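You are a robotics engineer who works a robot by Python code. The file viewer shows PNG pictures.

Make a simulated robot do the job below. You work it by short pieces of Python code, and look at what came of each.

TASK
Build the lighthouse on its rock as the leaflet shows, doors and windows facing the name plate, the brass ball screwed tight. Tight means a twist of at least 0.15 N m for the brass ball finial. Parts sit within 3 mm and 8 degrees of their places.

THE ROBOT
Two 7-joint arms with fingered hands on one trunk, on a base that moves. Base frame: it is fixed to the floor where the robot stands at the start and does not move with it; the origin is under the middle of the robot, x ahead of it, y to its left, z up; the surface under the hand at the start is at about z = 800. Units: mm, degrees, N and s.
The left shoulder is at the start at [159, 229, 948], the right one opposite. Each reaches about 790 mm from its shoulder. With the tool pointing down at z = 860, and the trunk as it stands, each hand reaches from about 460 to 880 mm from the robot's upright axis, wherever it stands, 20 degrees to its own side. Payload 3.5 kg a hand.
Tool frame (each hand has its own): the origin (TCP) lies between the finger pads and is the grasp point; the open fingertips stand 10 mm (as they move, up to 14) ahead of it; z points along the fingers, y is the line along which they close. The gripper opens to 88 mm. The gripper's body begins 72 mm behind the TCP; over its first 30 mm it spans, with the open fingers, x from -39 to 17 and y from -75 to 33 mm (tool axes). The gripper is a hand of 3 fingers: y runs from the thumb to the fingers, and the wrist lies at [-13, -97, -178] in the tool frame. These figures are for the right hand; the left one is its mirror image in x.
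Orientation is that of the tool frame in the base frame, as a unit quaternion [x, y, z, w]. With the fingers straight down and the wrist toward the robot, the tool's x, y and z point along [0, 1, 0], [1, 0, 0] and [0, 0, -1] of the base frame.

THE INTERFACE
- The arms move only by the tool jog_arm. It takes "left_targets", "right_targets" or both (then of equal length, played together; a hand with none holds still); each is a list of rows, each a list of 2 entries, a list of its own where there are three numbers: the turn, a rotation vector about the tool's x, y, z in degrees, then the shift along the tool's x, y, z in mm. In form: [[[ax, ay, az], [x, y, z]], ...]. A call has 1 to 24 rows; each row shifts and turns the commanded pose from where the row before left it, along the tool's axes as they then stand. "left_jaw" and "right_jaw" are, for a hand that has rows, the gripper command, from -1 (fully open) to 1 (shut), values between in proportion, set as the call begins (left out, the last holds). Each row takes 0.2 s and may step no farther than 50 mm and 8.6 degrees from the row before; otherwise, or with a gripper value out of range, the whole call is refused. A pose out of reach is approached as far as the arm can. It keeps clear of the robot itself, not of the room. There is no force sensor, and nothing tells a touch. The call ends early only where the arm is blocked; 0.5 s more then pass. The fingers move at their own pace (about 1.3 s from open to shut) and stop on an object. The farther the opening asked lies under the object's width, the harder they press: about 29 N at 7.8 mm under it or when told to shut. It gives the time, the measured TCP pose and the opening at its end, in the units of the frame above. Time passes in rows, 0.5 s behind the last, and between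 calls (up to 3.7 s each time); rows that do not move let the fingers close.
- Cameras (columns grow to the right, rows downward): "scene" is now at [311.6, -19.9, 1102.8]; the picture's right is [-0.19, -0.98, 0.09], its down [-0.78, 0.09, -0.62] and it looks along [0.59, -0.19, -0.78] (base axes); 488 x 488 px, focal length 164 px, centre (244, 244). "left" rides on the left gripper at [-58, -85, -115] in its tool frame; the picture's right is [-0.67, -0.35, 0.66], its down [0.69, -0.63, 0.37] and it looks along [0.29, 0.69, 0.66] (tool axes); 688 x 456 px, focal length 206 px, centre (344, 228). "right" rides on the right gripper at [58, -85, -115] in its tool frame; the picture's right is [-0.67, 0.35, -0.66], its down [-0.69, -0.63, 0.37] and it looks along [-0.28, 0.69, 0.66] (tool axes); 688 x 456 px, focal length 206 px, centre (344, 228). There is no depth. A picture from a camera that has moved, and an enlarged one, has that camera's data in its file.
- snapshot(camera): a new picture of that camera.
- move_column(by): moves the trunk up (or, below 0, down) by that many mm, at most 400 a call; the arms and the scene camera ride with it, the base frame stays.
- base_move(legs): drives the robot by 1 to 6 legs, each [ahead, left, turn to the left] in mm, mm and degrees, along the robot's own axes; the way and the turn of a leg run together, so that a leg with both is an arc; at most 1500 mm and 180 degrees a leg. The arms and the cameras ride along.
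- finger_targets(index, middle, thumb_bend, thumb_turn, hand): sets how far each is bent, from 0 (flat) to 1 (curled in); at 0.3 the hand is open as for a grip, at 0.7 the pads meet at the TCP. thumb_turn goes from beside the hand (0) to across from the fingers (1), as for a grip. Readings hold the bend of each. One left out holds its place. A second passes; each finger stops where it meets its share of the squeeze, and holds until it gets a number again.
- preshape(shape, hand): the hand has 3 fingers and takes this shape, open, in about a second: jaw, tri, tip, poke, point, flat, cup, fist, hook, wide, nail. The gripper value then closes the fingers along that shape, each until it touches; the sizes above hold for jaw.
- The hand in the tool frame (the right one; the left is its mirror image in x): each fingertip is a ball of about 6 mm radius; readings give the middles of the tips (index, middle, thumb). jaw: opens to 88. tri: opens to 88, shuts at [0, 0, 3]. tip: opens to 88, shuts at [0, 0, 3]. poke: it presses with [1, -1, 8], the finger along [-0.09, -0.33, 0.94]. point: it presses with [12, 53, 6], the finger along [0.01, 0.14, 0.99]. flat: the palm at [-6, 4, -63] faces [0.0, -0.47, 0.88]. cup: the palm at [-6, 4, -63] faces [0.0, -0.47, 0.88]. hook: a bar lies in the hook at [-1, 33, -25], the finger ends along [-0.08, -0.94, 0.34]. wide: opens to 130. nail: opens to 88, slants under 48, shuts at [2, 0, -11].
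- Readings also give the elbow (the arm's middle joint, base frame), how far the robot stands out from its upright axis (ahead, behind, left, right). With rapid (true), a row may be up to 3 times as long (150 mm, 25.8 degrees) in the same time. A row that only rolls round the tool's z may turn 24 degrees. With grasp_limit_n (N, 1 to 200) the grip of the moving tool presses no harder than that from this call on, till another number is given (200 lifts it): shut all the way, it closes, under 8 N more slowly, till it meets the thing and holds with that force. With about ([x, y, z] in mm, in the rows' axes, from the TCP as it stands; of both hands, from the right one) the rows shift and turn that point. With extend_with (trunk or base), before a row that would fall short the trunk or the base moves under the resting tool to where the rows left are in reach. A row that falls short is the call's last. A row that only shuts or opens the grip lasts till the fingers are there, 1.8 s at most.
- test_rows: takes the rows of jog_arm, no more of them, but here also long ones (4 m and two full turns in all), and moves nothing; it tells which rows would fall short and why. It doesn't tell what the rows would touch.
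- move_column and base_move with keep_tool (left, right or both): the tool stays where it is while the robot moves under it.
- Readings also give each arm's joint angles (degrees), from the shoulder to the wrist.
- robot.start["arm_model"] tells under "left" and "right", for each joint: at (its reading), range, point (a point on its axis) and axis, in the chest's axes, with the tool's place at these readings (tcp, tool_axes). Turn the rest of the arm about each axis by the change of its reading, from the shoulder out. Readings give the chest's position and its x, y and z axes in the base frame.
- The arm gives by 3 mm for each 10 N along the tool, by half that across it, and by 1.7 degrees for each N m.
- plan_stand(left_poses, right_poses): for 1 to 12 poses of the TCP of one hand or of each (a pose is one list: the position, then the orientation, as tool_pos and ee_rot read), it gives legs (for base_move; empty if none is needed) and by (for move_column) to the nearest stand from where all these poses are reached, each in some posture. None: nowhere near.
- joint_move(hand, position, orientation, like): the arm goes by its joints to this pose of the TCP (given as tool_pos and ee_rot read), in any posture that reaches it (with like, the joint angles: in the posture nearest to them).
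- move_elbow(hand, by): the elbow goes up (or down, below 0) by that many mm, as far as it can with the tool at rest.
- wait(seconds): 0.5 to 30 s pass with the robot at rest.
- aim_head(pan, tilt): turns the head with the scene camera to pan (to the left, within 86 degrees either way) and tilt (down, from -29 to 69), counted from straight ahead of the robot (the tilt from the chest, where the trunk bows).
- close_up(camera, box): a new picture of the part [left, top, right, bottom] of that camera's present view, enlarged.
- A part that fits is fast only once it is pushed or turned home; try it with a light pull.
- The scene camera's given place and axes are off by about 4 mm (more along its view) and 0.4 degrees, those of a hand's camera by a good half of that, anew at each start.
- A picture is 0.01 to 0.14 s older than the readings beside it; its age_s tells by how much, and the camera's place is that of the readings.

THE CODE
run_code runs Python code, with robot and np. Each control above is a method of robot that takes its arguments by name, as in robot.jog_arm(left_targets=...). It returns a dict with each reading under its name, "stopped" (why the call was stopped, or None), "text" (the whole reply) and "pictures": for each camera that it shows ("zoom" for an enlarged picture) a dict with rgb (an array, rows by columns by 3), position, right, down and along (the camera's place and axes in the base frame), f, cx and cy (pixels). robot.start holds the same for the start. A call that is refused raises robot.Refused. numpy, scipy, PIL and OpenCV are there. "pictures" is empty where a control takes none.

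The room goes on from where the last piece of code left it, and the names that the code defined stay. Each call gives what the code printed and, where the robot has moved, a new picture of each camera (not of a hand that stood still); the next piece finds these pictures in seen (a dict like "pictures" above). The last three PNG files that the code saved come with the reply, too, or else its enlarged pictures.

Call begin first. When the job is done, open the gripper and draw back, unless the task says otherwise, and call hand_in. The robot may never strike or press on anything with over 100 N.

Request:
begin()

```text
The code runs in /workdir/runs/start0.
time: 0.0
left_tool_pos: [447.4, 144.2, 1082.8]
left_ee_rot: [0.707, 0.707, 0.0, -0.001]
left_gripper_width: 87.5
left_shape: jaw
left_bend: [0.3, 0.3, 0.3, 0.97]
left_fingertips: [[-5.4, 49.7, 1.7], [8.9, 50.0, 3.3], [-0.1, -50.0, 1.1]]
left_joint angles: [161.3, 76.5, -72.7, 112.8, 154.8, -130.3, 120.4]
left_elbow: [307.6, 413.1, 1141.2]
right_tool_pos: [452.4, -185.6, 1126.0]
right_ee_rot: [0.707, 0.707, -0.001, -0.001]
right_gripper_width: 87.5
right_shape: jaw
right_bend: [0.3, 0.3, 0.3, 0.97]
right_fingertips: [[5.3, 48.8, 1.9], [-8.6, 49.2, 3.1], [-0.2, -49.4, 0.5]]
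right_joint angles: [162.5, 79.2, -70.6, 104.0, -127.5, 140.7, -171.7]
right_elbow: [298.3, -422.2, 1137.9]
trunk travel left (down, up): [-39.0, 415.0]
robot x, y, heading: [-0.8, 2.7, 0.1]
stands out: [516.0, 248.0, 478.0, 493.0]
chest position: [104.5, -0.2, 933.6]
chest axes: [[0.8984, 0.0001, -0.4391], [0.0, 1.0, 0.0001], [0.4391, -0.0001, 0.8984]]
head pan, tilt: [-12.2, 26.3]
at 0 s; pictures: scene, right, left
```

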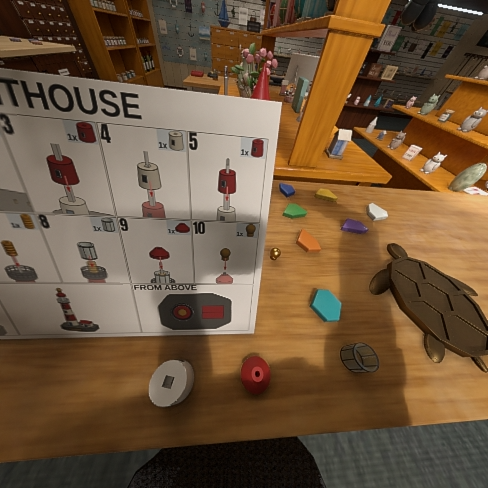

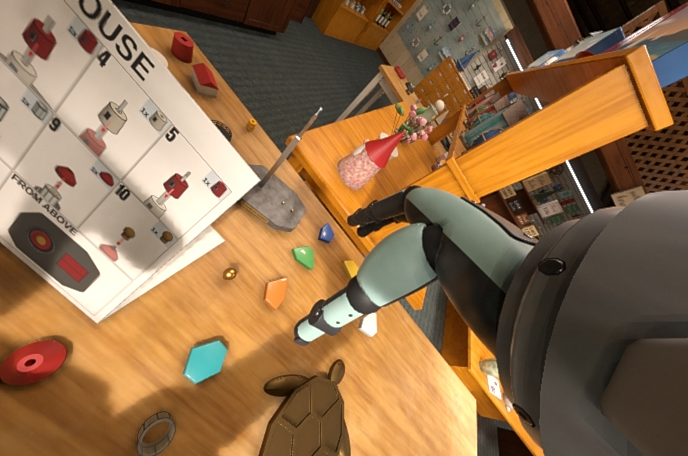

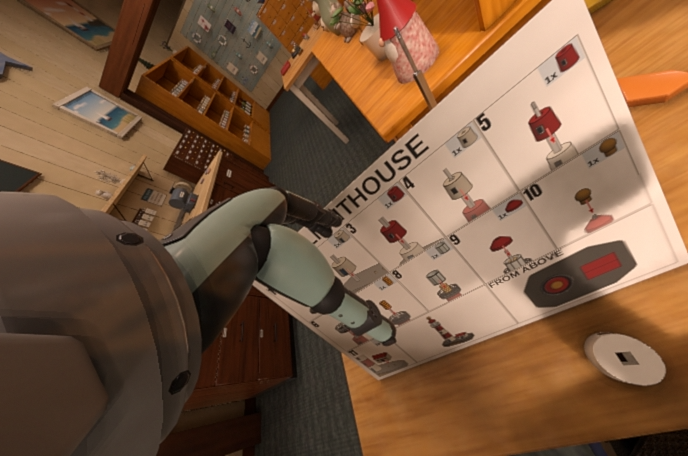

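```python
print(robot.start.keys())
print(robot.start['arm_model'])
r=robot.aim_head(pan=20,tilt=20)
print(r['text'])
p=r['pictures']
for k in p: print(k,{a:b for a,b in p[k].items() if a!='rgb'})
```

```text
dict_keys(['stopped', 'text', 'time', 'left_tool_pos', 'left_ee_rot', 'left_gripper_width', 'left_shape', 'left_bend', 'left_fingertips', 'left_joint angles', 'left_elbow', 'right_tool_pos', 'right_ee_rot', 'right_gripper_width', 'right_shape', 'right_bend', 'right_fingertips', 'right_joint angles', 'right_elbow', 'trunk travel left (down, up)', 'robot x, y, heading', 'stands out', 'chest position', 'chest axes', 'head pan, tilt', 'pictures', 'arm_model'])
{'left': {'at': [161.31, 76.48, -72.67, 112.78, 154.8, -130.35, 120.36], 'range': [[-66.0, 170.0], [-23.0, 147.0], [-147.0, 147.0], [2.0, 144.0], [-164.0, 164.0], [-164.0, 164.0], [-172.0, 172.0]], 'point': [[35.4, 173.1, -0.2], [41.6, 229.1, 36.8], [56.1, 290.3, 101.6], [89.2, 412.5, 272.6], [85.7, 337.4, 332.2], [69.6, 156.6, 401.9], [118.7, 156.6, 377.2]], 'axis': [[0.0013, -0.9554, -0.2954], [-0.9487, -0.0946, 0.3018], [-0.1604, -0.6784, -0.7169], [0.9868, -0.1267, -0.1008], [0.0828, 0.9299, -0.3584], [-0.7831, 0.4371, -0.4424], [-0.893, 0.0, 0.4501]], 'slides': [False, False, False, False, False, False, False], 'tcp': [235.1, 143.9, 285.3], 'tool_axes': [[-0.0004, 1.0, -0.0007], [0.8969, 0.0006, 0.4423], [0.4423, -0.0004, -0.8969]]}, 'right': {'at': [162.48, 79.21, -70.62, 104.05, -127.48, 140.68, -171.7], 'range': [[-66.0, 170.0], [-23.0, 147.0], [-147.0, 147.0], [2.0, 144.0], [-164.0, 164.0], [-164.0, 164.0], [-172.0, 172.0]], 'point': [[35.4, -172.9, -0.2], [41.2, -228.8, 37.0], [53.6, -293.1, 99.2], [80.7, -423.2, 265.4], [75.0, -361.5, 338.6], [55.5, -198.4, 442.5], [104.6, -198.3, 417.7]], 'axis': [[-0.0014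, -0.9553, 0.2956], [0.9549, -0.0891, -0.2832], [0.138, -0.7114, 0.6891], [-0.988, -0.1473, 0.0459], [-0.1003, 0.8393, 0.5343], [0.3899, 0.857, -0.3369], [0.8928, 0.0004, -0.4504]], 'slides': [False, False, False, False, False, False, False], 'tcp': [220.9, -185.6, 325.8], 'tool_axes': [[-0.0004, 1.0, 0.0], [0.897, 0.0004, 0.442], [0.442, 0.0002, -0.897]]}}
time: 1.4
left_tool_pos: [447.0, 144.5, 1082.6]
left_ee_rot: [0.707, 0.707, 0.0, -0.001]
left_gripper_width: 87.5
left_shape: jaw
left_bend: [0.3, 0.3, 0.3, 0.97]
left_fingertips: [[-5.4, 49.7, 1.7], [8.9, 50.0, 3.3], [-0.1, -50.0, 1.1]]
left_joint angles: [161.3, 76.5, -72.7, 112.8, 154.9, -130.4, 120.4]
left_elbow: [305.1, 414.4, 1143.1]
right_tool_pos: [452.6, -185.5, 1126.4]
right_ee_rot: [0.707, 0.707, -0.001, -0.001]
right_gripper_width: 87.5
right_shape: jaw
right_bend: [0.3, 0.3, 0.3, 0.97]
right_fingertips: [[5.3, 48.8, 1.9], [-8.6, 49.2, 3.1], [-0.2, -49.4, 0.5]]
right_joint angles: [162.5, 79.1, -70.7, 103.9, -127.5, 140.7, -171.8]
right_elbow: [298.3, -422.2, 1137.9]
trunk travel left (down, up): [-39.0, 415.0]
robot x, y, heading: [-0.8, 2.7, 0.1]
stands out: [517.0, 248.0, 478.0, 492.0]
chest position: [104.5, -0.2, 933.6]
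chest axes: [[0.8984, 0.0, -0.4391], [0.0, 1.0, 0.0001], [0.4391, -0.0001, 0.8984]]
head pan, tilt: [20.0, 20.0]
at 1 s; pictures: scene
```

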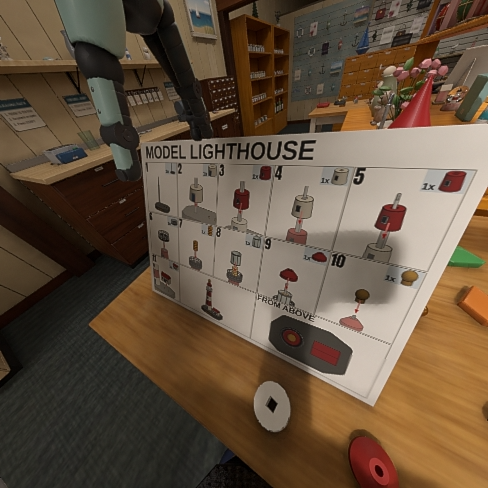

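```python
from PIL import Image
import cv2
def zoom(cam,box,name=None):
    r=robot.close_up(camera=cam,box=box)
    z=r['pictures']['zoom']
    if name: Image.fromarray(z['rgb']).save(name)
    return z
z=zoom('scene',[140,150,260,270],'a.png'); print(z['rgb'].shape,{a:b for a,b in z.items() if a!='rgb'})
z=zoom('scene',[140,220,260,340],'b.png')
z=zoom('scene',[240,150,480,390],'c.png')
```

```text
(488, 488, 3) {'position': array([ 314.2,   32.2, 1113.1]), 'right': array([ 0.3079, -0.9394, -0.1506]), 'down': array([-0.7008, -0.1169, -0.7038]), 'along': array([ 0.6435,  0.3222, -0.6943]), 'f': 665.0, 'cx': 422.9, 'cy': 382.3, 'age_s': 0.123}
at 1 s; pictures: a.png, b.png, c.png
```

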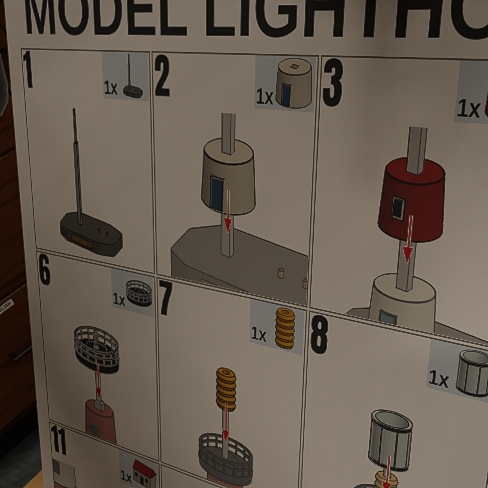

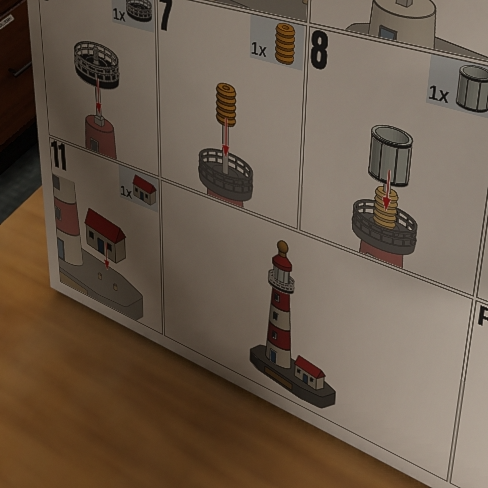

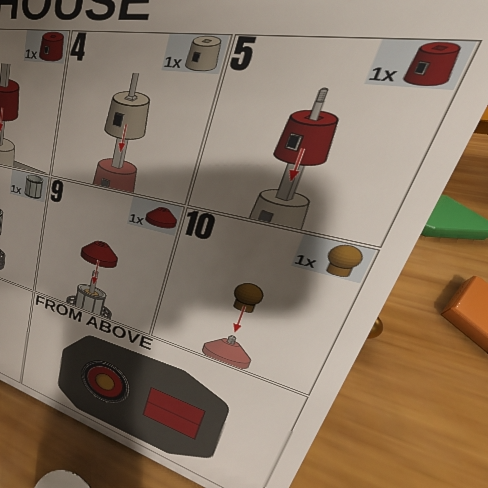

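```python
def zs(cam,boxes,name):
    ims=[]
    for b in boxes:
        z=zoom(cam,b); ims.append(z['rgb'])
    h=max(i.shape[0] for i in ims)
    ims=[np.pad(i,((0,h-i.shape[0]),(0,0),(0,0))) for i in ims]
    Image.fromarray(np.hstack(ims)).save(name)
zs('scene',[[140,160,220,240],[215,160,295,240],[265,160,355,250]],'a.png')
zs('scene',[[140,210,220,290],[175,260,255,340],[140,250,200,310]],'b.png')
zs('scene',[[210,220,290,300],[255,240,335,320],[260,290,360,390]],'c.png')
```

```text
at 1 s; pictures: a.png, b.png, c.png
```

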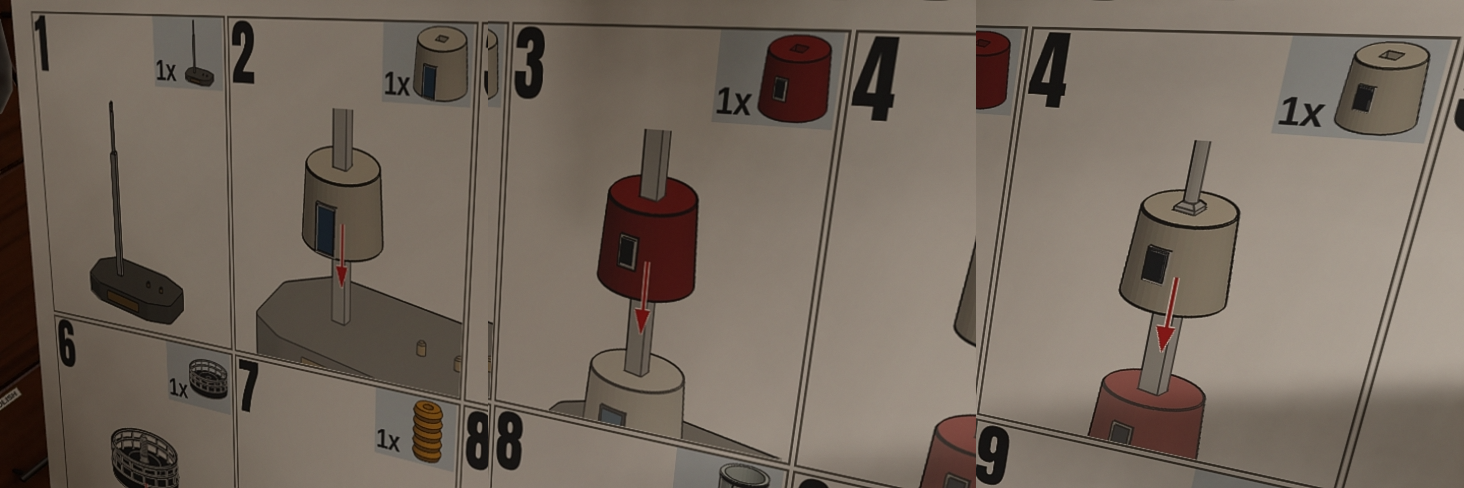

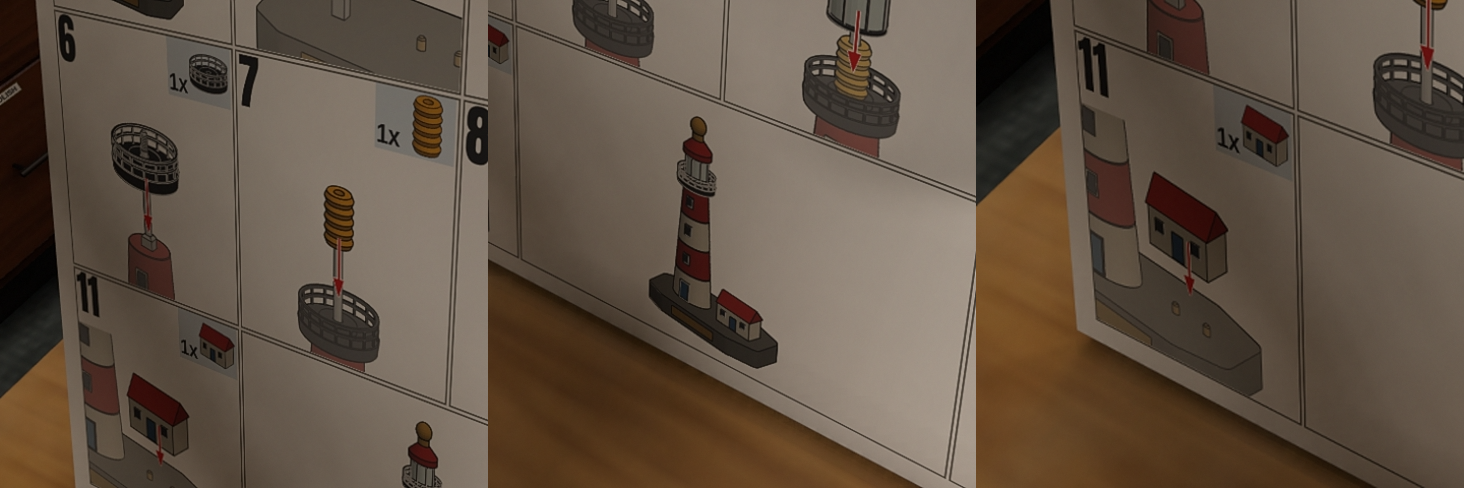

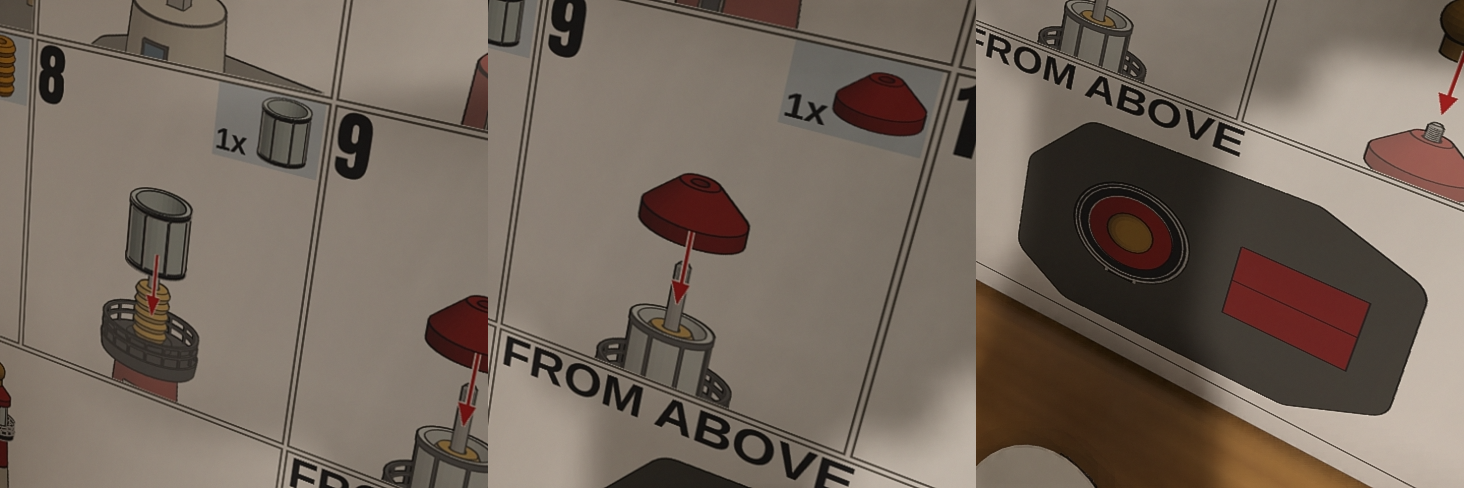

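```python
def brief(r):
    ks=['time','stopped','left_tool_pos','left_ee_rot','left_gripper_width','right_tool_pos','right_ee_rot','right_gripper_width','trunk travel left (down, up)','robot x, y, heading','chest position']
    print({k:(r[k].tolist() if hasattr(r[k],'tolist') else r[k]) for k in ks if k in r})
r=robot.move_column(by=380); print(r['text'])
r=robot.aim_head(pan=0,tilt=50); print(r['text'])
```

```text
time: 6.6
left_tool_pos: [447.8, 143.6, 1462.4]
left_ee_rot: [0.706, 0.708, 0.0, 0.001]
left_gripper_width: 87.5
left_shape: jaw
left_bend: [0.3, 0.3, 0.3, 0.97]
left_fingertips: [[-5.4, 49.7, 1.7], [8.9, 50.0, 3.3], [-0.1, -50.0, 1.1]]
left_joint angles: [125.4, 66.2, -82.2, 99.4, 129.4, -102.8, 93.0]
left_elbow: [205.5, 391.1, 1561.4]
right_tool_pos: [453.7, -185.6, 1503.8]
right_ee_rot: [0.708, 0.707, 0.001, 0.003]
right_gripper_width: 87.6
right_shape: jaw
right_bend: [0.3, 0.3, 0.3, 0.97]
right_fingertips: [[5.3, 48.8, 1.9], [-8.6, 49.2, 3.1], [-0.2, -49.4, 0.5]]
right_joint angles: [127.6, 69.1, -81.7, 91.9, -114.6, 107.5, -163.3]
right_elbow: [190.4, -402.2, 1562.9]
trunk travel left (down, up): [-419.0, 35.0]
robot x, y, heading: [-0.8, 2.7, 0.1]
stands out: [517.0, 230.0, 460.0, 472.0]
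chest position: [-26.5, -0.5, 1343.0]
chest axes: [[1.0, 0.0, -0.0066], [0.0, 1.0, 0.0], [0.0066, 0.0, 1.0]]
head pan, tilt: [20.0, 20.0]
time: 7.9
left_tool_pos: [447.1, 143.1, 1463.8]
left_ee_rot: [0.706, 0.708, 0.001, 0.002]
left_gripper_width: 87.5
left_shape: jaw
left_bend: [0.3, 0.3, 0.3, 0.97]
left_fingertips: [[-5.4, 49.7, 1.7], [8.9, 50.0, 3.3], [-0.1, -50.0, 1.1]]
left_joint angles: [125.6, 66.2, -82.2, 99.4, 129.5, -102.8, 93.0]
left_elbow: [205.5, 391.1, 1561.4]
right_tool_pos: [451.5, -186.1, 1505.2]
right_ee_rot: [0.707, 0.707, -0.003, 0.0]
right_gripper_width: 87.6
right_shape: jaw
right_bend: [0.3, 0.3, 0.3, 0.97]
right_fingertips: [[5.3, 48.8, 1.9], [-8.6, 49.2, 3.1], [-0.2, -49.4, 0.5]]
right_joint angles: [127.9, 69.0, -82.0, 91.4, -114.4, 108.1, -164.0]
right_elbow: [191.0, -402.5, 1563.3]
trunk travel left (down, up): [-419.0, 35.0]
robot x, y, heading: [-0.8, 2.7, 0.1]
stands out: [516.0, 230.0, 460.0, 472.0]
chest position: [-26.7, -0.5, 1343.0]
chest axes: [[1.0, 0.0, -0.0064], [0.0, 1.0, 0.0001], [0.0064, -0.0001, 1.0]]
head pan, tilt: [0.0, 50.0]
at 8 s; pictures: scene, right, left
```

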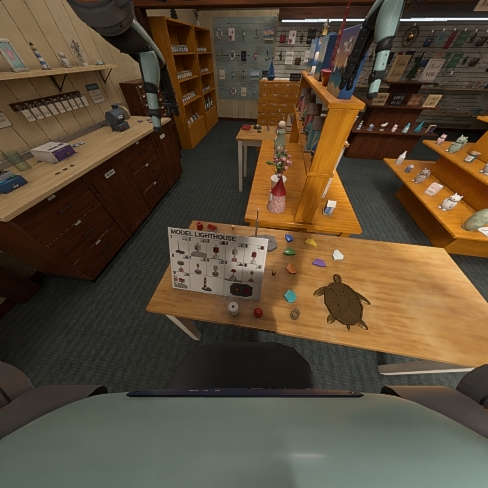

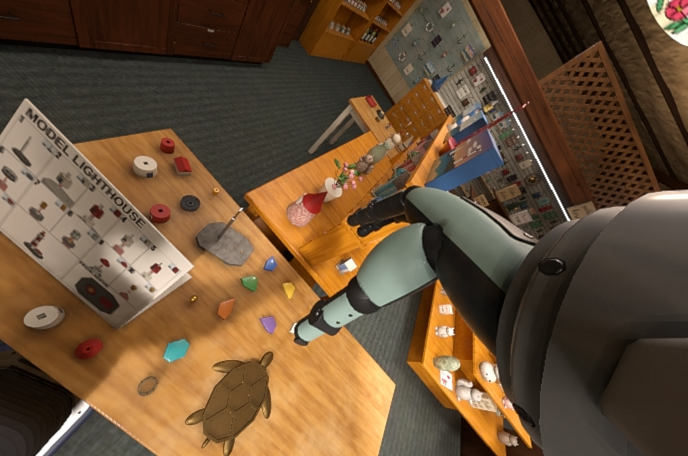

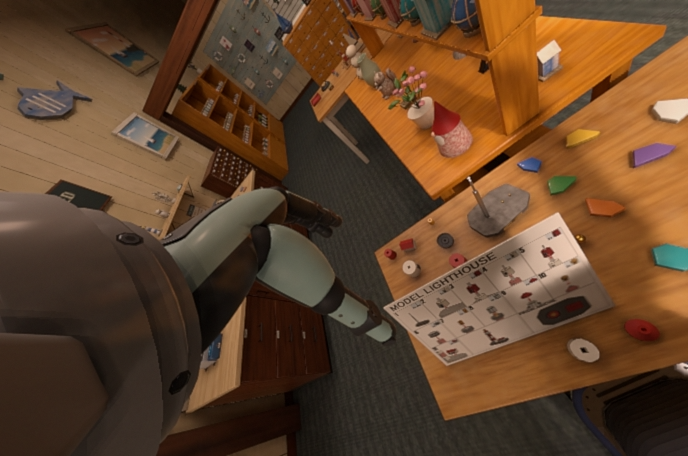

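```python
for k,v in seen.items(): print(k,{a:b for a,b in v.items() if a!='rgb'})
S0={k:dict(v) for k,v in seen.items()}
zA=zoom('right',[120,120,280,280],'a.png')
zB=zoom('left',[370,160,540,300],'b.png')
zC=zoom('scene',[160,190,330,330],'c.png')
```

```text
scene {'position': array([ 7.3100e+01, -2.0000e-01,  1.5492e+03]), 'right': array([-6.e-04, -1.e+00, -1.e-04]), 'down': array([-7.699e-01,  5.000e-04, -6.381e-01]), 'along': array([ 6.381e-01, -3.000e-04, -7.699e-01]), 'f': 163.5, 'cx': 244.0, 'cy': 244.0, 'age_s': 0.103}
right {'position': array([ 366.6, -126.8, 1619.3]), 'right': array([ 0.3518, -0.6665,  0.6572]), 'down': array([-0.6307, -0.6876, -0.3597]), 'along': array([ 0.6917, -0.288 , -0.6623]), 'f': 205.6, 'cx': 344.0, 'cy': 228.0, 'age_s': 0.114}
left {'position': array([ 361.9,   86.4, 1578.4]), 'right': array([-0.3449, -0.6704, -0.6571]), 'down': array([-0.629 ,  0.6846, -0.3682]), 'along': array([ 0.6967,  0.2863, -0.6577]), 'f': 205.6, 'cx': 344.0, 'cy': 228.0, 'age_s': 0.116}
at 8 s; pictures: a.png, b.png, c.png
```

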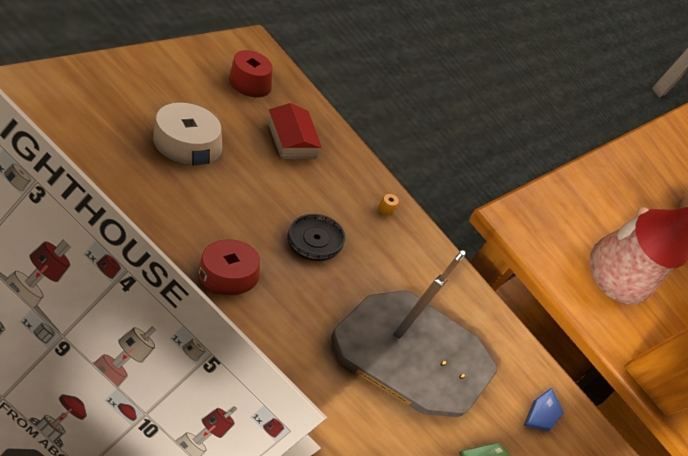

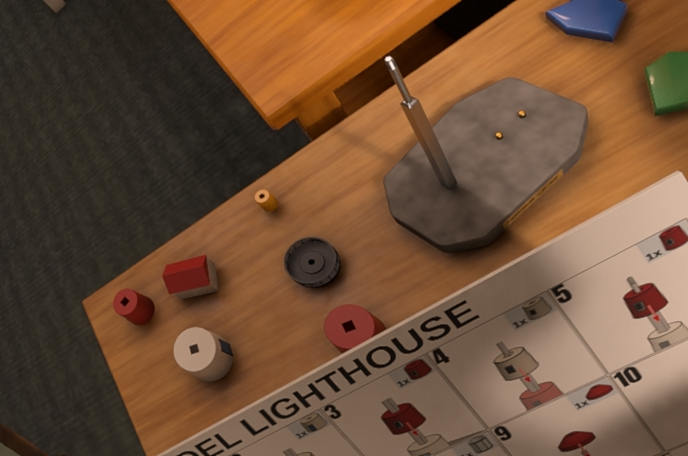

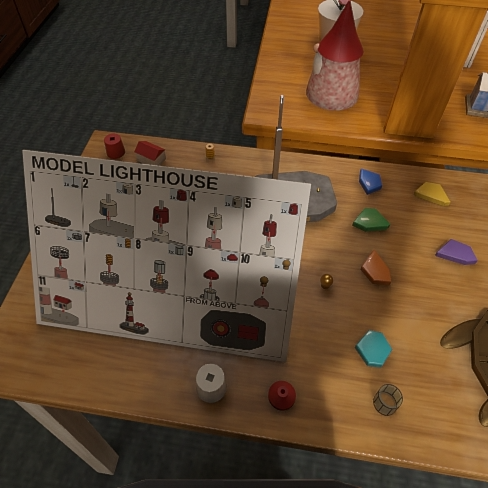

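```python
from scipy.spatial.transform import Rotation as Rot
np.set_printoptions(precision=1,suppress=True,linewidth=160)
def ray(c,u,v):
    d=np.array(c['along'])+np.array(c['right'])*(u-c['cx'])/c['f']+np.array(c['down'])*(v-c['cy'])/c['f']
    return np.array(c['position'],float),d/np.linalg.norm(d)
def onz(c,u,v,z):
    o,d=ray(c,u,v); return o+d*(z-o[2])/d[2]
def proj(c,P):
    P=np.asarray(P,float)-np.array(c['position']); w=P@np.array(c['along'])
    return np.stack([c['cx']+c['f']*(P@np.array(c['right']))/w, c['cy']+c['f']*(P@np.array(c['down']))/w],-1)
def tri(*obs):
    A=np.zeros((3,3));b=np.zeros(3);rs=[ray(*o) for o in obs]
    for o,d in rs:
        M=np.eye(3)-np.outer(d,d);A+=M;b+=M@o
    P=np.linalg.solve(A,b)
    return P,[round(float(np.linalg.norm(np.cross(P-o,d))),1) for o,d in rs]
print('mast top',tri((zA,462,253),(zB,389,58),(zC,282,96)))
print('mast sh',tri((zA,440,281),(zB,410,103),(zC,279,130)))
print('mast base',tri((zA,399,335),(zB,450,185)))
print('peg1',tri((zA,444,362),(zB,499,135)))
print('peg2',tri((zA,463,375),(zB,522,114),(zC,318,189)))
print('lens',tri((zA,389,199),(zB,262,196),(zC,210,146)))
print('gallery',tri((zA,317,237),(zB,312,262)))
print('red big',tri((zA,233,259),(zB,348,327)))
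print('white big',tri((zA,190,123),(zB,194,349)))
print('red small',tri((zA,254,63),(zB,130,303),(zC,113,140)))
print('house',tri((zA,297,127),(zB,188,271)))
print('table corner',tri((zA,260,25),(zB,84,301),(zC,96,131)))
print('leaflet TR',tri((zA,326,419),(zB,680,172),(zC,310,184)))
sc,ri,le=S0['scene'],S0['right'],S0['left']
print('leaflet TL',tri((ri,26,99),(le,384,307),(zC,23,150)))
print('leaflet BR',tri((ri,117,327),(le,616,307),(zC,287,361)))
print('leaflet BL',tri((le,449,365),(zC,38,324)))
print('leaflet backR',onz(ri,192,279,800))
print('white small',tri((ri,41,316),(le,586,351),(zC,210,377)))
print('roof',tri((ri,88,348),(le,646,331),(zC,282,392)))
print('glass',tri((ri,147,386),(zC,388,399)))
print('ball',tri((ri,194,299),(le,581,238),(zC,327,281)))
print('table near left',onz(le,446,418,800),onz(sc,146,310,800))
print('table others',onz(sc,443,247,800),onz(sc,488,367,800),onz(ri,395,384,800))
print('shelf table corner',tri((zA,473,212),(zB,270,122),(zC,243,125)))
print('gnome top',tri((ri,325,191),(le,434,100),(zC,351,0)))
```

```text
mast top (array([ 703.5,  -66.5, 1058.7]), [3.5, 2.9, 3.4])
mast sh (array([705.6, -66.3, 981.9]), [4.0, 3.1, 3.7])
mast base (array([698.7, -64.4, 823.6]), [0.6, 0.6])
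peg1 (array([ 701.9, -125.7,  836.4]), [0.0, 0.0])
peg2 (array([ 714.4, -158.8,  809.7]), [4.4, 2.9, 3.5])
lens (array([836.8,  72. , 816.5]), [4.9, 3.7, 4.7])
gallery (array([732.1,  84.7, 817.9]), [0.4, 0.4])
red big (array([643.6, 105.8, 838.2]), [0.3, 0.3])
white big (array([727.8, 246.7, 846.3]), [0.3, 0.3])
red small (array([845.6, 286.9, 826.5]), [6.1, 3.4, 3.7])
house (array([808. , 193.9, 851.5]), [0.2, 0.2])
table corner (array([925.7, 353.1, 782. ]), [5.8, 3.4, 5.1])
leaflet TR (array([ 514.1,  -97.1, 1051.3]), [2.5, 2.4, 2.1])
leaflet TL (array([ 577.8,  325. , 1056.3]), [2.8, 3.7, 2.0])
leaflet BR (array([362. , -71.2, 787.7]), [7.9, 2.4, 5.7])
leaflet BL (array([425.7, 347.7, 782.7]), [4.3, 4.3])
leaflet backR [ 548.8 -104.2  800. ]
white small (array([322. ,  47.3, 825.8]), [4.0, 3.5, 2.6])
roof (array([308.2, -62.9, 800.3]), [5.1, 3.7, 3.1])
glass (array([ 296.9, -223. ,  796.7]), [3.3, 3.3])
ball (array([ 506.7, -156.9,  794.3]), [4.8, 4.8, 3.7])
table near left [329.2 431.1 800. ] [312.  436.8 800. ]
table others [  670.4 -1167.    800. ] [ 107.9 -894.5  800. ] [  685.3 -1161.3   800. ]
shelf table corner (array([922.2,  -2.5, 802.2]), [4.2, 2.7, 4.0])
gnome top (array([1025. , -222.6, 1061.2]), [8.7, 8.5, 10.6])
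at 8 s; pictures: none, as the robot has not moved
```

```python
r=robot.aim_head(pan=60,tilt=40); s1=robot.snapshot(camera='scene')['pictures']['scene']
Image.fromarray(cv2.resize(s1['rgb'],None,fx=2,fy=2,interpolation=cv2.INTER_CUBIC)).save('a.png')
r=robot.aim_head(pan=-60,tilt=40); s2=robot.snapshot(camera='scene')['pictures']['scene']
Image.fromarray(cv2.resize(s2['rgb'],None,fx=2,fy=2,interpolation=cv2.INTER_CUBIC)).save('b.png')
r=robot.aim_head(pan=15,tilt=45); s3=robot.snapshot(camera='scene')['pictures']['scene']
Image.fromarray(cv2.resize(s3['rgb'],None,fx=2,fy=2,interpolation=cv2.INTER_CUBIC)).save('c.png')
```

```text
at 14 s; pictures: scene, a.png, b.png, c.png
```

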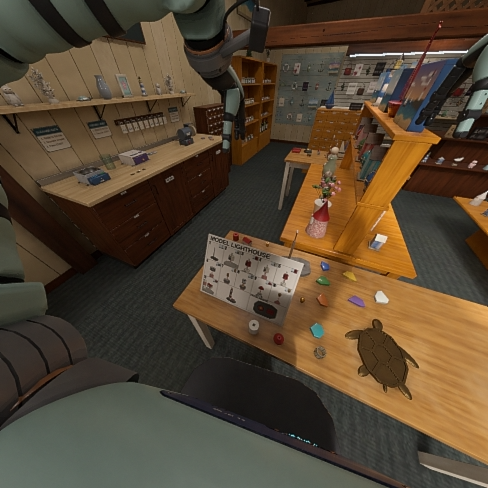

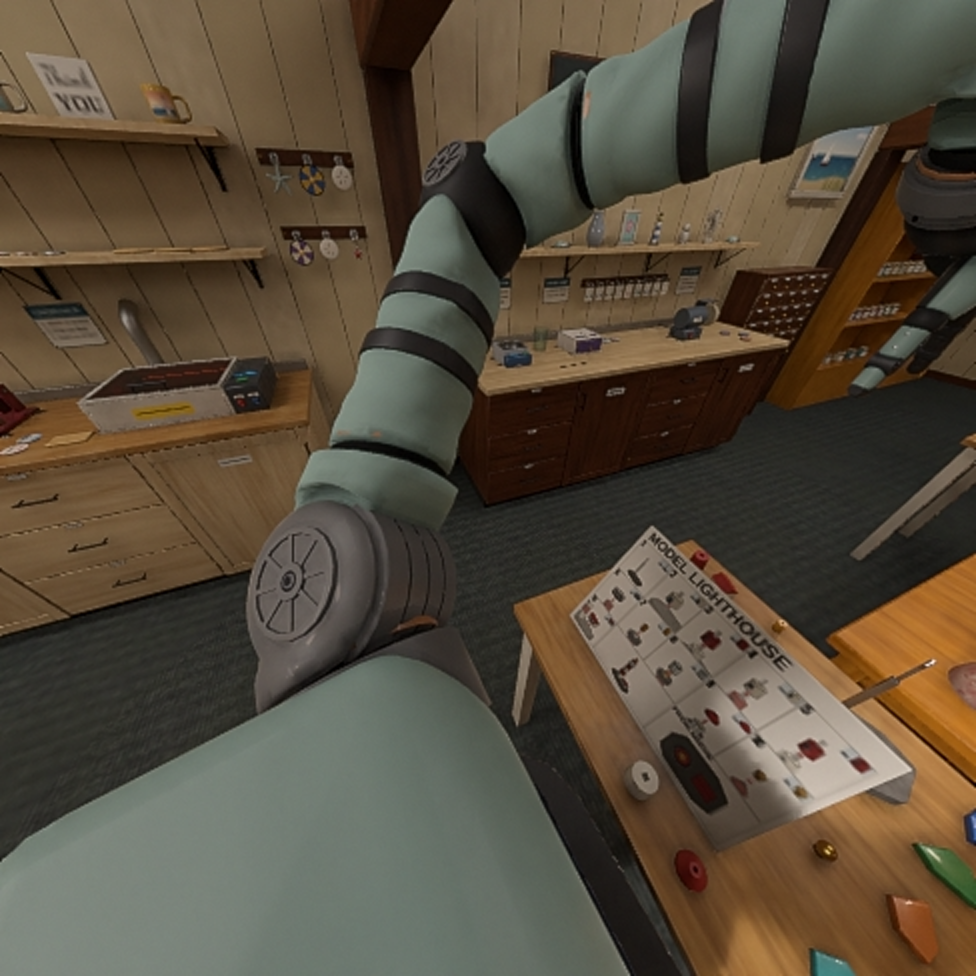

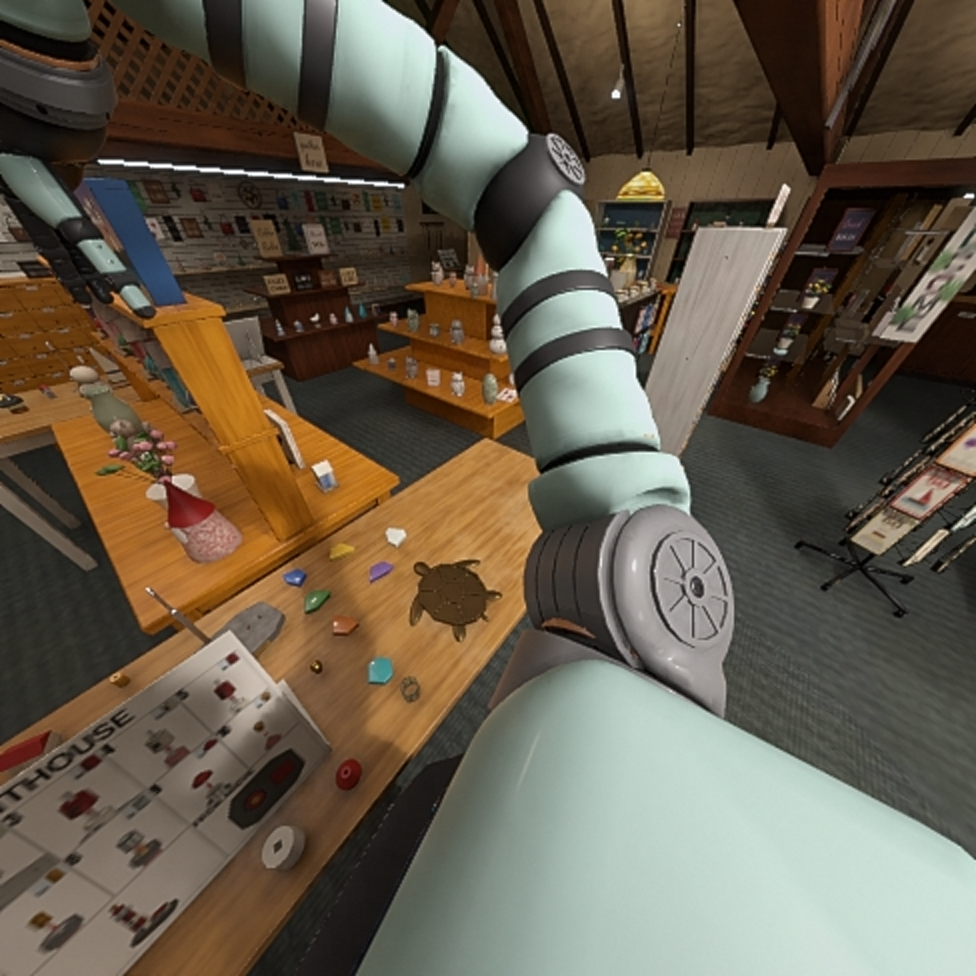

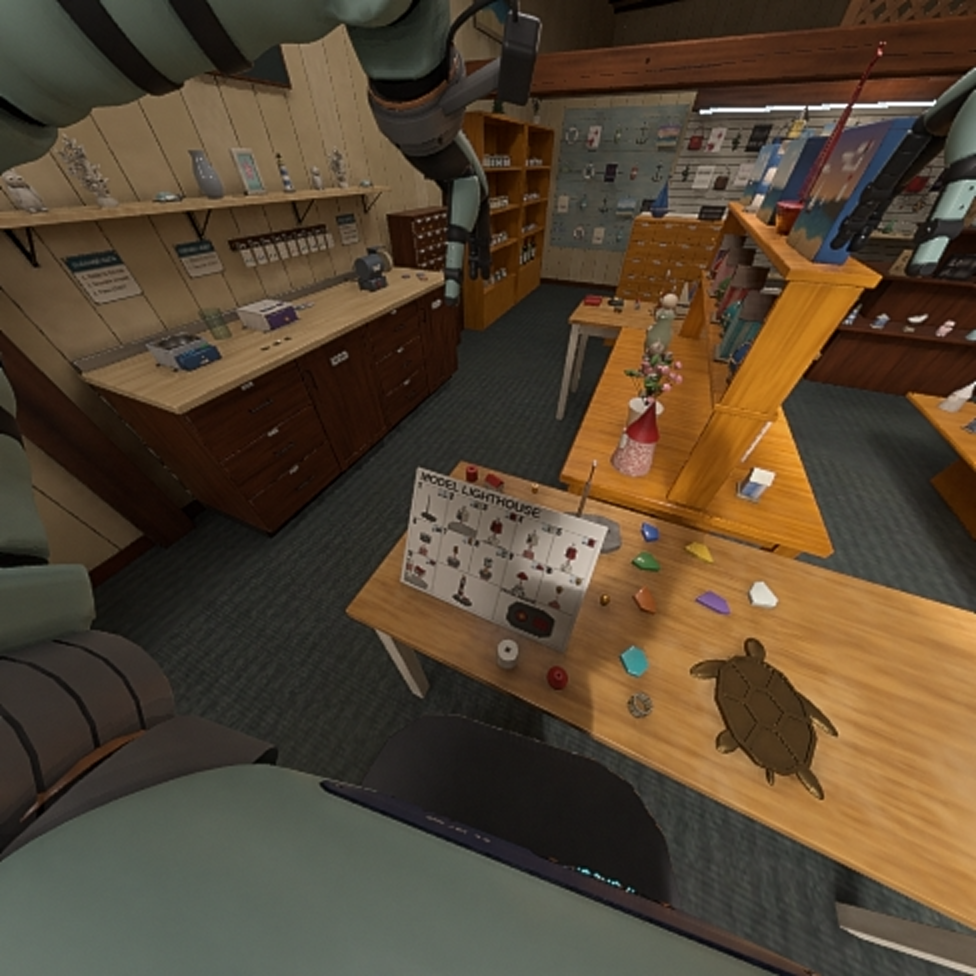

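```python
def f2(c,u,v,z=0): return onz(c,u/2,v/2,z)
print('dark counter',f2(s1,487,506),f2(s1,735,445),f2(s3,271,535),f2(s3,459,370))
print('light counter',f2(s1,250,570),f2(s1,70,614),f2(s1,0,636))
print('table leg',f2(s1,520,725),f2(s3,421,696))
print('far table leg',f2(s1,858,557),f2(s3,560,417))
print('shelf table',f2(s3,561,478,800),f2(s3,833,553,800),f2(s3,620,330,800))
print('right leg',f2(s3,838,920))
print('base outline',f2(s3,420,718,250),f2(s3,590,752,250),f2(s3,668,850,250),f2(s3,365,775,250))
print('rack',f2(s2,797,545),f2(s2,900,612))
print('table corner',f2(s1,514,605,800),f2(s1,693,541,800),f2(s3,347,610,800),f2(s3,459,461,800),f2(s2,487,438,800))
print('leaflet back foot',f2(s1,905,803,800),f2(s2,283,681,800))
```

```text
dark counter [ 857.1 1519.3    0. ] [3109.5 1095.5    0. ] [ 856.  1549.5    0. ] [3140. 1155.    0.]
light counter [-585.  1744.8    0. ] [-1391.5  1903.4     0. ] [-1648.4  1921.1     0. ]
table leg [335.7 350.4   0. ] [326.2 376.1   0. ]
far table leg [2522.5   34.3    0. ] [2531.4   47.5    0. ]
shelf table [902.5  -9.1 800. ] [ 795.4 -752.2  800. ] [2330.6 -220.   800. ]
right leg [  117.5 -1014.9     0. ]
base outline [226.5 297.2 250. ] [ 281.8 -250.8  250. ] [ 125.7 -462.2  250. ] [ 51.8 400.4 250. ]
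rack [ -964.7 -2178.9     0. ] [-1369.7 -1901.1     0. ]
table corner [314.6 427.5 800. ] [898.9 330.7 800. ] [315.4 433.5 800. ] [897.7 348.6 800. ] [  663.6 -1156.1   800. ]
leaflet back foot [ 681.6 -206.8  800. ] [545.5 -89.9 800. ]
at 14 s; pictures: none, as the robot has not moved
```

```python
import os
print(os.cpu_count())
AM=robot.start['arm_model']
def fk_chest(hand,q):
    m=AM[hand]; R=np.eye(3); t=np.zeros(3); pts=[];axs=[]
    for i in range(7):
        p=np.array(m['point'][i]); a=np.array(m['axis'][i]); a=a/np.linalg.norm(a)
        pts.append(R@p+t); axs.append(R@a)
        Ri=Rot.from_rotvec(a*np.radians(q[i]-m['at'][i])).as_matrix()
        t=R@(p-Ri@p)+t; R=R@Ri
    return R@np.array(m['tcp'])+t, R@np.array(m['tool_axes']).T, np.array(pts), np.array(axs)
def chest(r): return np.array(r['chest position'],float), np.array(r['chest axes'],float).T
def fk(hand,q,ch):
    p,R,pts,axs=fk_chest(hand,q); c,C=ch
    return c+C@p, C@R, c+pts@C.T
r=robot.wait(seconds=0.5)
for h in ['left','right']:
    p,R,pts=fk(h,r[h+'_joint angles'],chest(r))
    print(h,p,r[h+'_tool_pos'],Rot.from_matrix(R).as_quat()*1000,r[h+'_elbow']);print(pts)
    print(np.linalg.norm(np.diff(pts,axis=0),axis=1))
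    print('in tool',(pts-p)@R)
print(type(r['left_tool_pos']),repr(r['left_ee_rot']),list(r['left_ee_rot']))
```

```text
2
left [ 441.9  143.7 1465.6] [447.2, 143.0, 1464.1] [706.7 707.5   3.    2.9] [205.5, 391.1, 1561.4]
[[   8.7  172.6 1342.6]
 [  24.9  230.7 1372.6]
 [  73.2  285.6 1425.6]
 [ 201.1  391.3 1558.8]
 [ 258.8  325.4 1598. ]
 [ 343.6  156.2 1642.6]
 [ 377.   156.2 1599. ]]
[ 67.4  90.3 212.8  95.9 194.4  55. ]
in tool [[  29.5 -434.2  119.4]
 [  87.6 -417.7   89.5]
 [ 142.4 -368.9   36.9]
 [ 247.9 -239.8  -95.2]
 [ 182.  -181.9 -133.9]
 [  12.7  -96.9 -177.8]
 [  12.7  -63.7 -133.9]]
right [ 446.5 -186.6 1507.6] [452.1, -185.6, 1505.2] [707.8 706.4   2.7   0.2] [190.4, -403.7, 1560.5]
[[   8.7 -173.4 1342.6]
 [  24.5 -231.3 1373.2]
 [  68.5 -289.3 1426.6]
 [ 186.7 -402.7 1562.5]
 [ 248.5 -349.9 1613.4]
 [ 349.  -199.7 1685. ]
 [ 382.2 -199.6 1641.2]]
[ 67.4  90.3 212.8  95.9 194.4  55. ]
in tool [[  11.7 -438.6  163.3]
 [ -46.  -422.5  132.5]
 [-103.8 -378.2   79. ]
 [-216.5 -259.2  -56.7]
 [-163.4 -197.3 -107.2]
 [ -12.7  -96.8 -177.8]
 [ -12.7  -63.7 -133.8]]
<class 'list'> [0.706, 0.708, 0.001, 0.002] [0.706, 0.708, 0.001, 0.002]
at 14 s; pictures: scene
```

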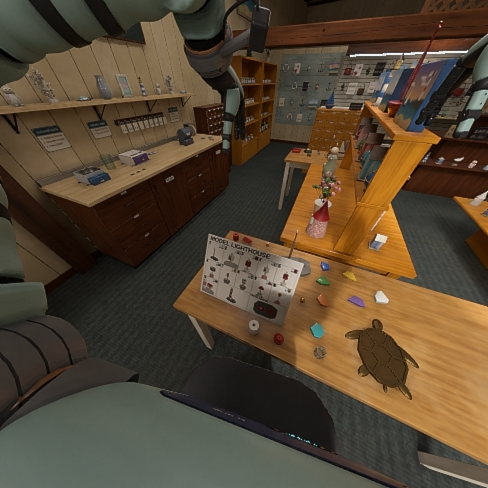

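```python
TR=[(r['trunk travel left (down, up)'][0],r['chest position'],r['chest axes'][0])]
robot.aim_head(pan=-10,tilt=50)
for by in [-80,-80,-80,-70,-60]:
    r=robot.move_column(by=by); brief(r)
    TR.append((r['trunk travel left (down, up)'][0],r['chest position'],r['chest axes'][0]))
for t in TR: print(t)
r=robot.aim_head(pan=-15,tilt=55)
```

```text
{'time': 17.2, 'stopped': None, 'left_tool_pos': [446.5, 143.0, 1384.2], 'left_ee_rot': [0.707, 0.707, -0.001, -0.002], 'left_gripper_width': 87.5, 'right_tool_pos': [453.2, -185.1, 1427.0], 'right_ee_rot': [0.707, 0.707, 0.002, 0.0], 'right_gripper_width': 87.6, 'trunk travel left (down, up)': [-339.0, 115.0], 'robot x, y, heading': [-0.8, 2.7, 0.1], 'chest position': [-16.0, -0.2, 1263.9]}
{'time': 18.7, 'stopped': None, 'left_tool_pos': [447.8, 144.0, 1305.2], 'left_ee_rot': [0.706, 0.708, -0.001, -0.002], 'left_gripper_width': 87.5, 'right_tool_pos': [452.6, -186.8, 1348.1], 'right_ee_rot': [0.708, 0.706, 0.003, 0.0], 'right_gripper_width': 87.6, 'trunk travel left (down, up)': [-259.0, 195.0], 'robot x, y, heading': [-0.7, 2.7, 0.1], 'chest position': [4.2, -0.8, 1182.9]}
{'time': 20.3, 'stopped': None, 'left_tool_pos': [446.1, 143.1, 1225.5], 'left_ee_rot': [0.706, 0.708, 0.0, -0.001], 'left_gripper_width': 87.5, 'right_tool_pos': [450.8, -186.2, 1268.5], 'right_ee_rot': [0.708, 0.706, 0.0, 0.003], 'right_gripper_width': 87.6, 'trunk travel left (down, up)': [-179.0, 275.0], 'robot x, y, heading': [-0.7, 2.7, 0.1], 'chest position': [33.8, 0.1, 1099.7]}
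{'time': 21.7, 'stopped': None, 'left_tool_pos': [445.4, 144.2, 1155.3], 'left_ee_rot': [0.706, 0.708, -0.001, -0.001], 'left_gripper_width': 87.5, 'right_tool_pos': [450.8, -185.9, 1197.9], 'right_ee_rot': [0.708, 0.706, 0.002, 0.003], 'right_gripper_width': 87.6, 'trunk travel left (down, up)': [-109.0, 345.0], 'robot x, y, heading': [-0.7, 2.7, 0.1], 'chest position': [66.4, -0.2, 1020.5]}
{'time': 23.0, 'stopped': None, 'left_tool_pos': [445.0, 145.1, 1096.0], 'left_ee_rot': [0.706, 0.708, -0.001, 0.0], 'left_gripper_width': 87.5, 'right_tool_pos': [450.9, -186.3, 1138.2], 'right_ee_rot': [0.708, 0.706, 0.0, 0.0], 'right_gripper_width': 87.6, 'trunk travel left (down, up)': [-49.0, 405.0], 'robot x, y, heading': [-0.8, 2.7, 0.1], 'chest position': [99.7, -0.1, 947.2]}
(-419.0, [-26.7, -0.5, 1343.0], [1.0, 0.0, -0.0065])
(-339.0, [-16.0, -0.2, 1263.9], [0.9992, 0.0, -0.0392])
(-259.0, [4.2, -0.8, 1182.9], [0.9945, 0.0, -0.105])
(-179.0, [33.8, 0.1, 1099.7], [0.9796, 0.0001, -0.2009])
(-109.0, [66.4, -0.2, 1020.5], [0.9505, 0.0, -0.3108])
(-49.0, [99.7, -0.1, 947.2], [0.9081, 0.0001, -0.4188])
at 24 s; pictures: scene, right, left
```

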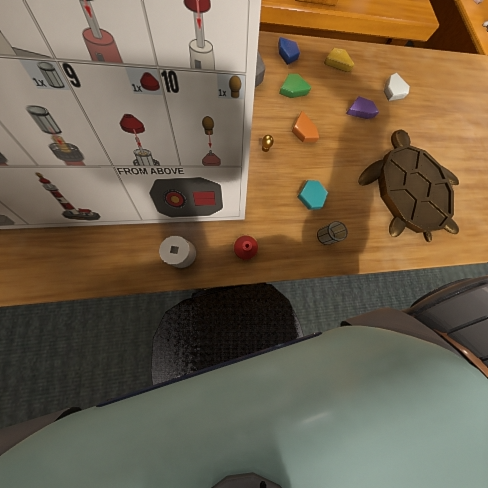

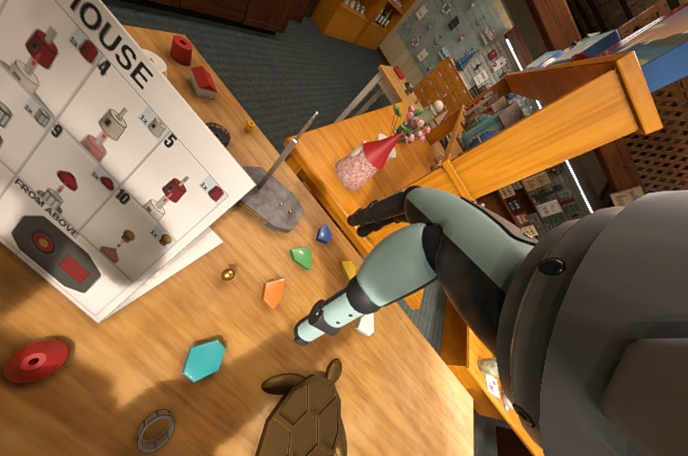

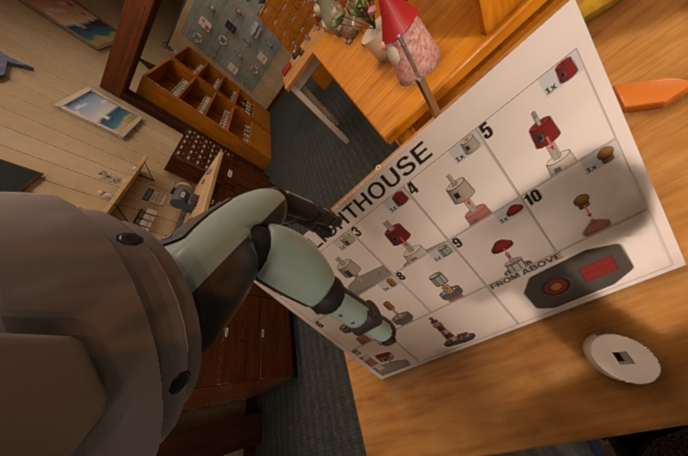

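```python
def zc(cam,u,v,half=41):
    W,H=(488,488) if cam=='scene' else (688,456)
    hw=half*W/H
    l=int(round(min(max(u-hw,0),W-2*hw))); t=int(round(min(max(v-half,0),H-2*half)))
    return zoom(cam,[l,t,min(W,int(round(l+2*hw))),min(H,int(round(t+2*half)))])
def show(ims,name,scale=1,gamma=None):
    ims=[i['rgb'] if isinstance(i,dict) else i for i in ims]
    h=max(i.shape[0] for i in ims)
    im=np.hstack([np.pad(i,((0,h-i.shape[0]),(0,0),(0,0))) for i in ims])
    if gamma: im=(255*(im/255.)**gamma).astype(np.uint8)
    if scale!=1: im=cv2.resize(im,None,fx=scale,fy=scale,interpolation=cv2.INTER_CUBIC)
    Image.fromarray(im).save(name)
F1=[zc('scene',177,251),zc('scene',246,247),zc('scene',332,233),zc('scene',267,143)]
show(F1,'a.png',gamma=0.8)
F2=[zc('left',622,358,40),zc('right',36,360,40)]
show(F2,'b.png',gamma=0.8)
F3=[zc('right',155,430,38),zc('right',228,273,38)]
show(F3,'c.png',gamma=0.8)
for z in F1+F2+F3: print(z['position'],z['f'],z['cx'],z['cy'],z['rgb'].shape)
```

```text
[ 265.5  -19.  1090. ] 973.2 642.7 202.3 (488, 488, 3)
[ 265.5  -19.  1090. ] 973.2 232.1 226.1 (488, 488, 3)
[ 265.5  -19.  1090. ] 973.2 -279.7 309.5 (488, 488, 3)
[ 265.5  -19.  1090. ] 973.2 107.1 845.1 (488, 488, 3)
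[ 361.2   86.3 1209.2] 1169.0 -1239.5 -511.2 (456, 688, 3)
[ 367.2 -128.5 1249.8] 1169.0 1956.0 -522.5 (456, 688, 3)
[ 367.2 -128.5 1249.8] 1230.0 1471.7 -908.0 (456, 688, 3)
[ 367.2 -128.5 1249.8] 1230.0 1035.0 -41.2 (456, 688, 3)
at 24 s; pictures: a.png, b.png, c.png
```

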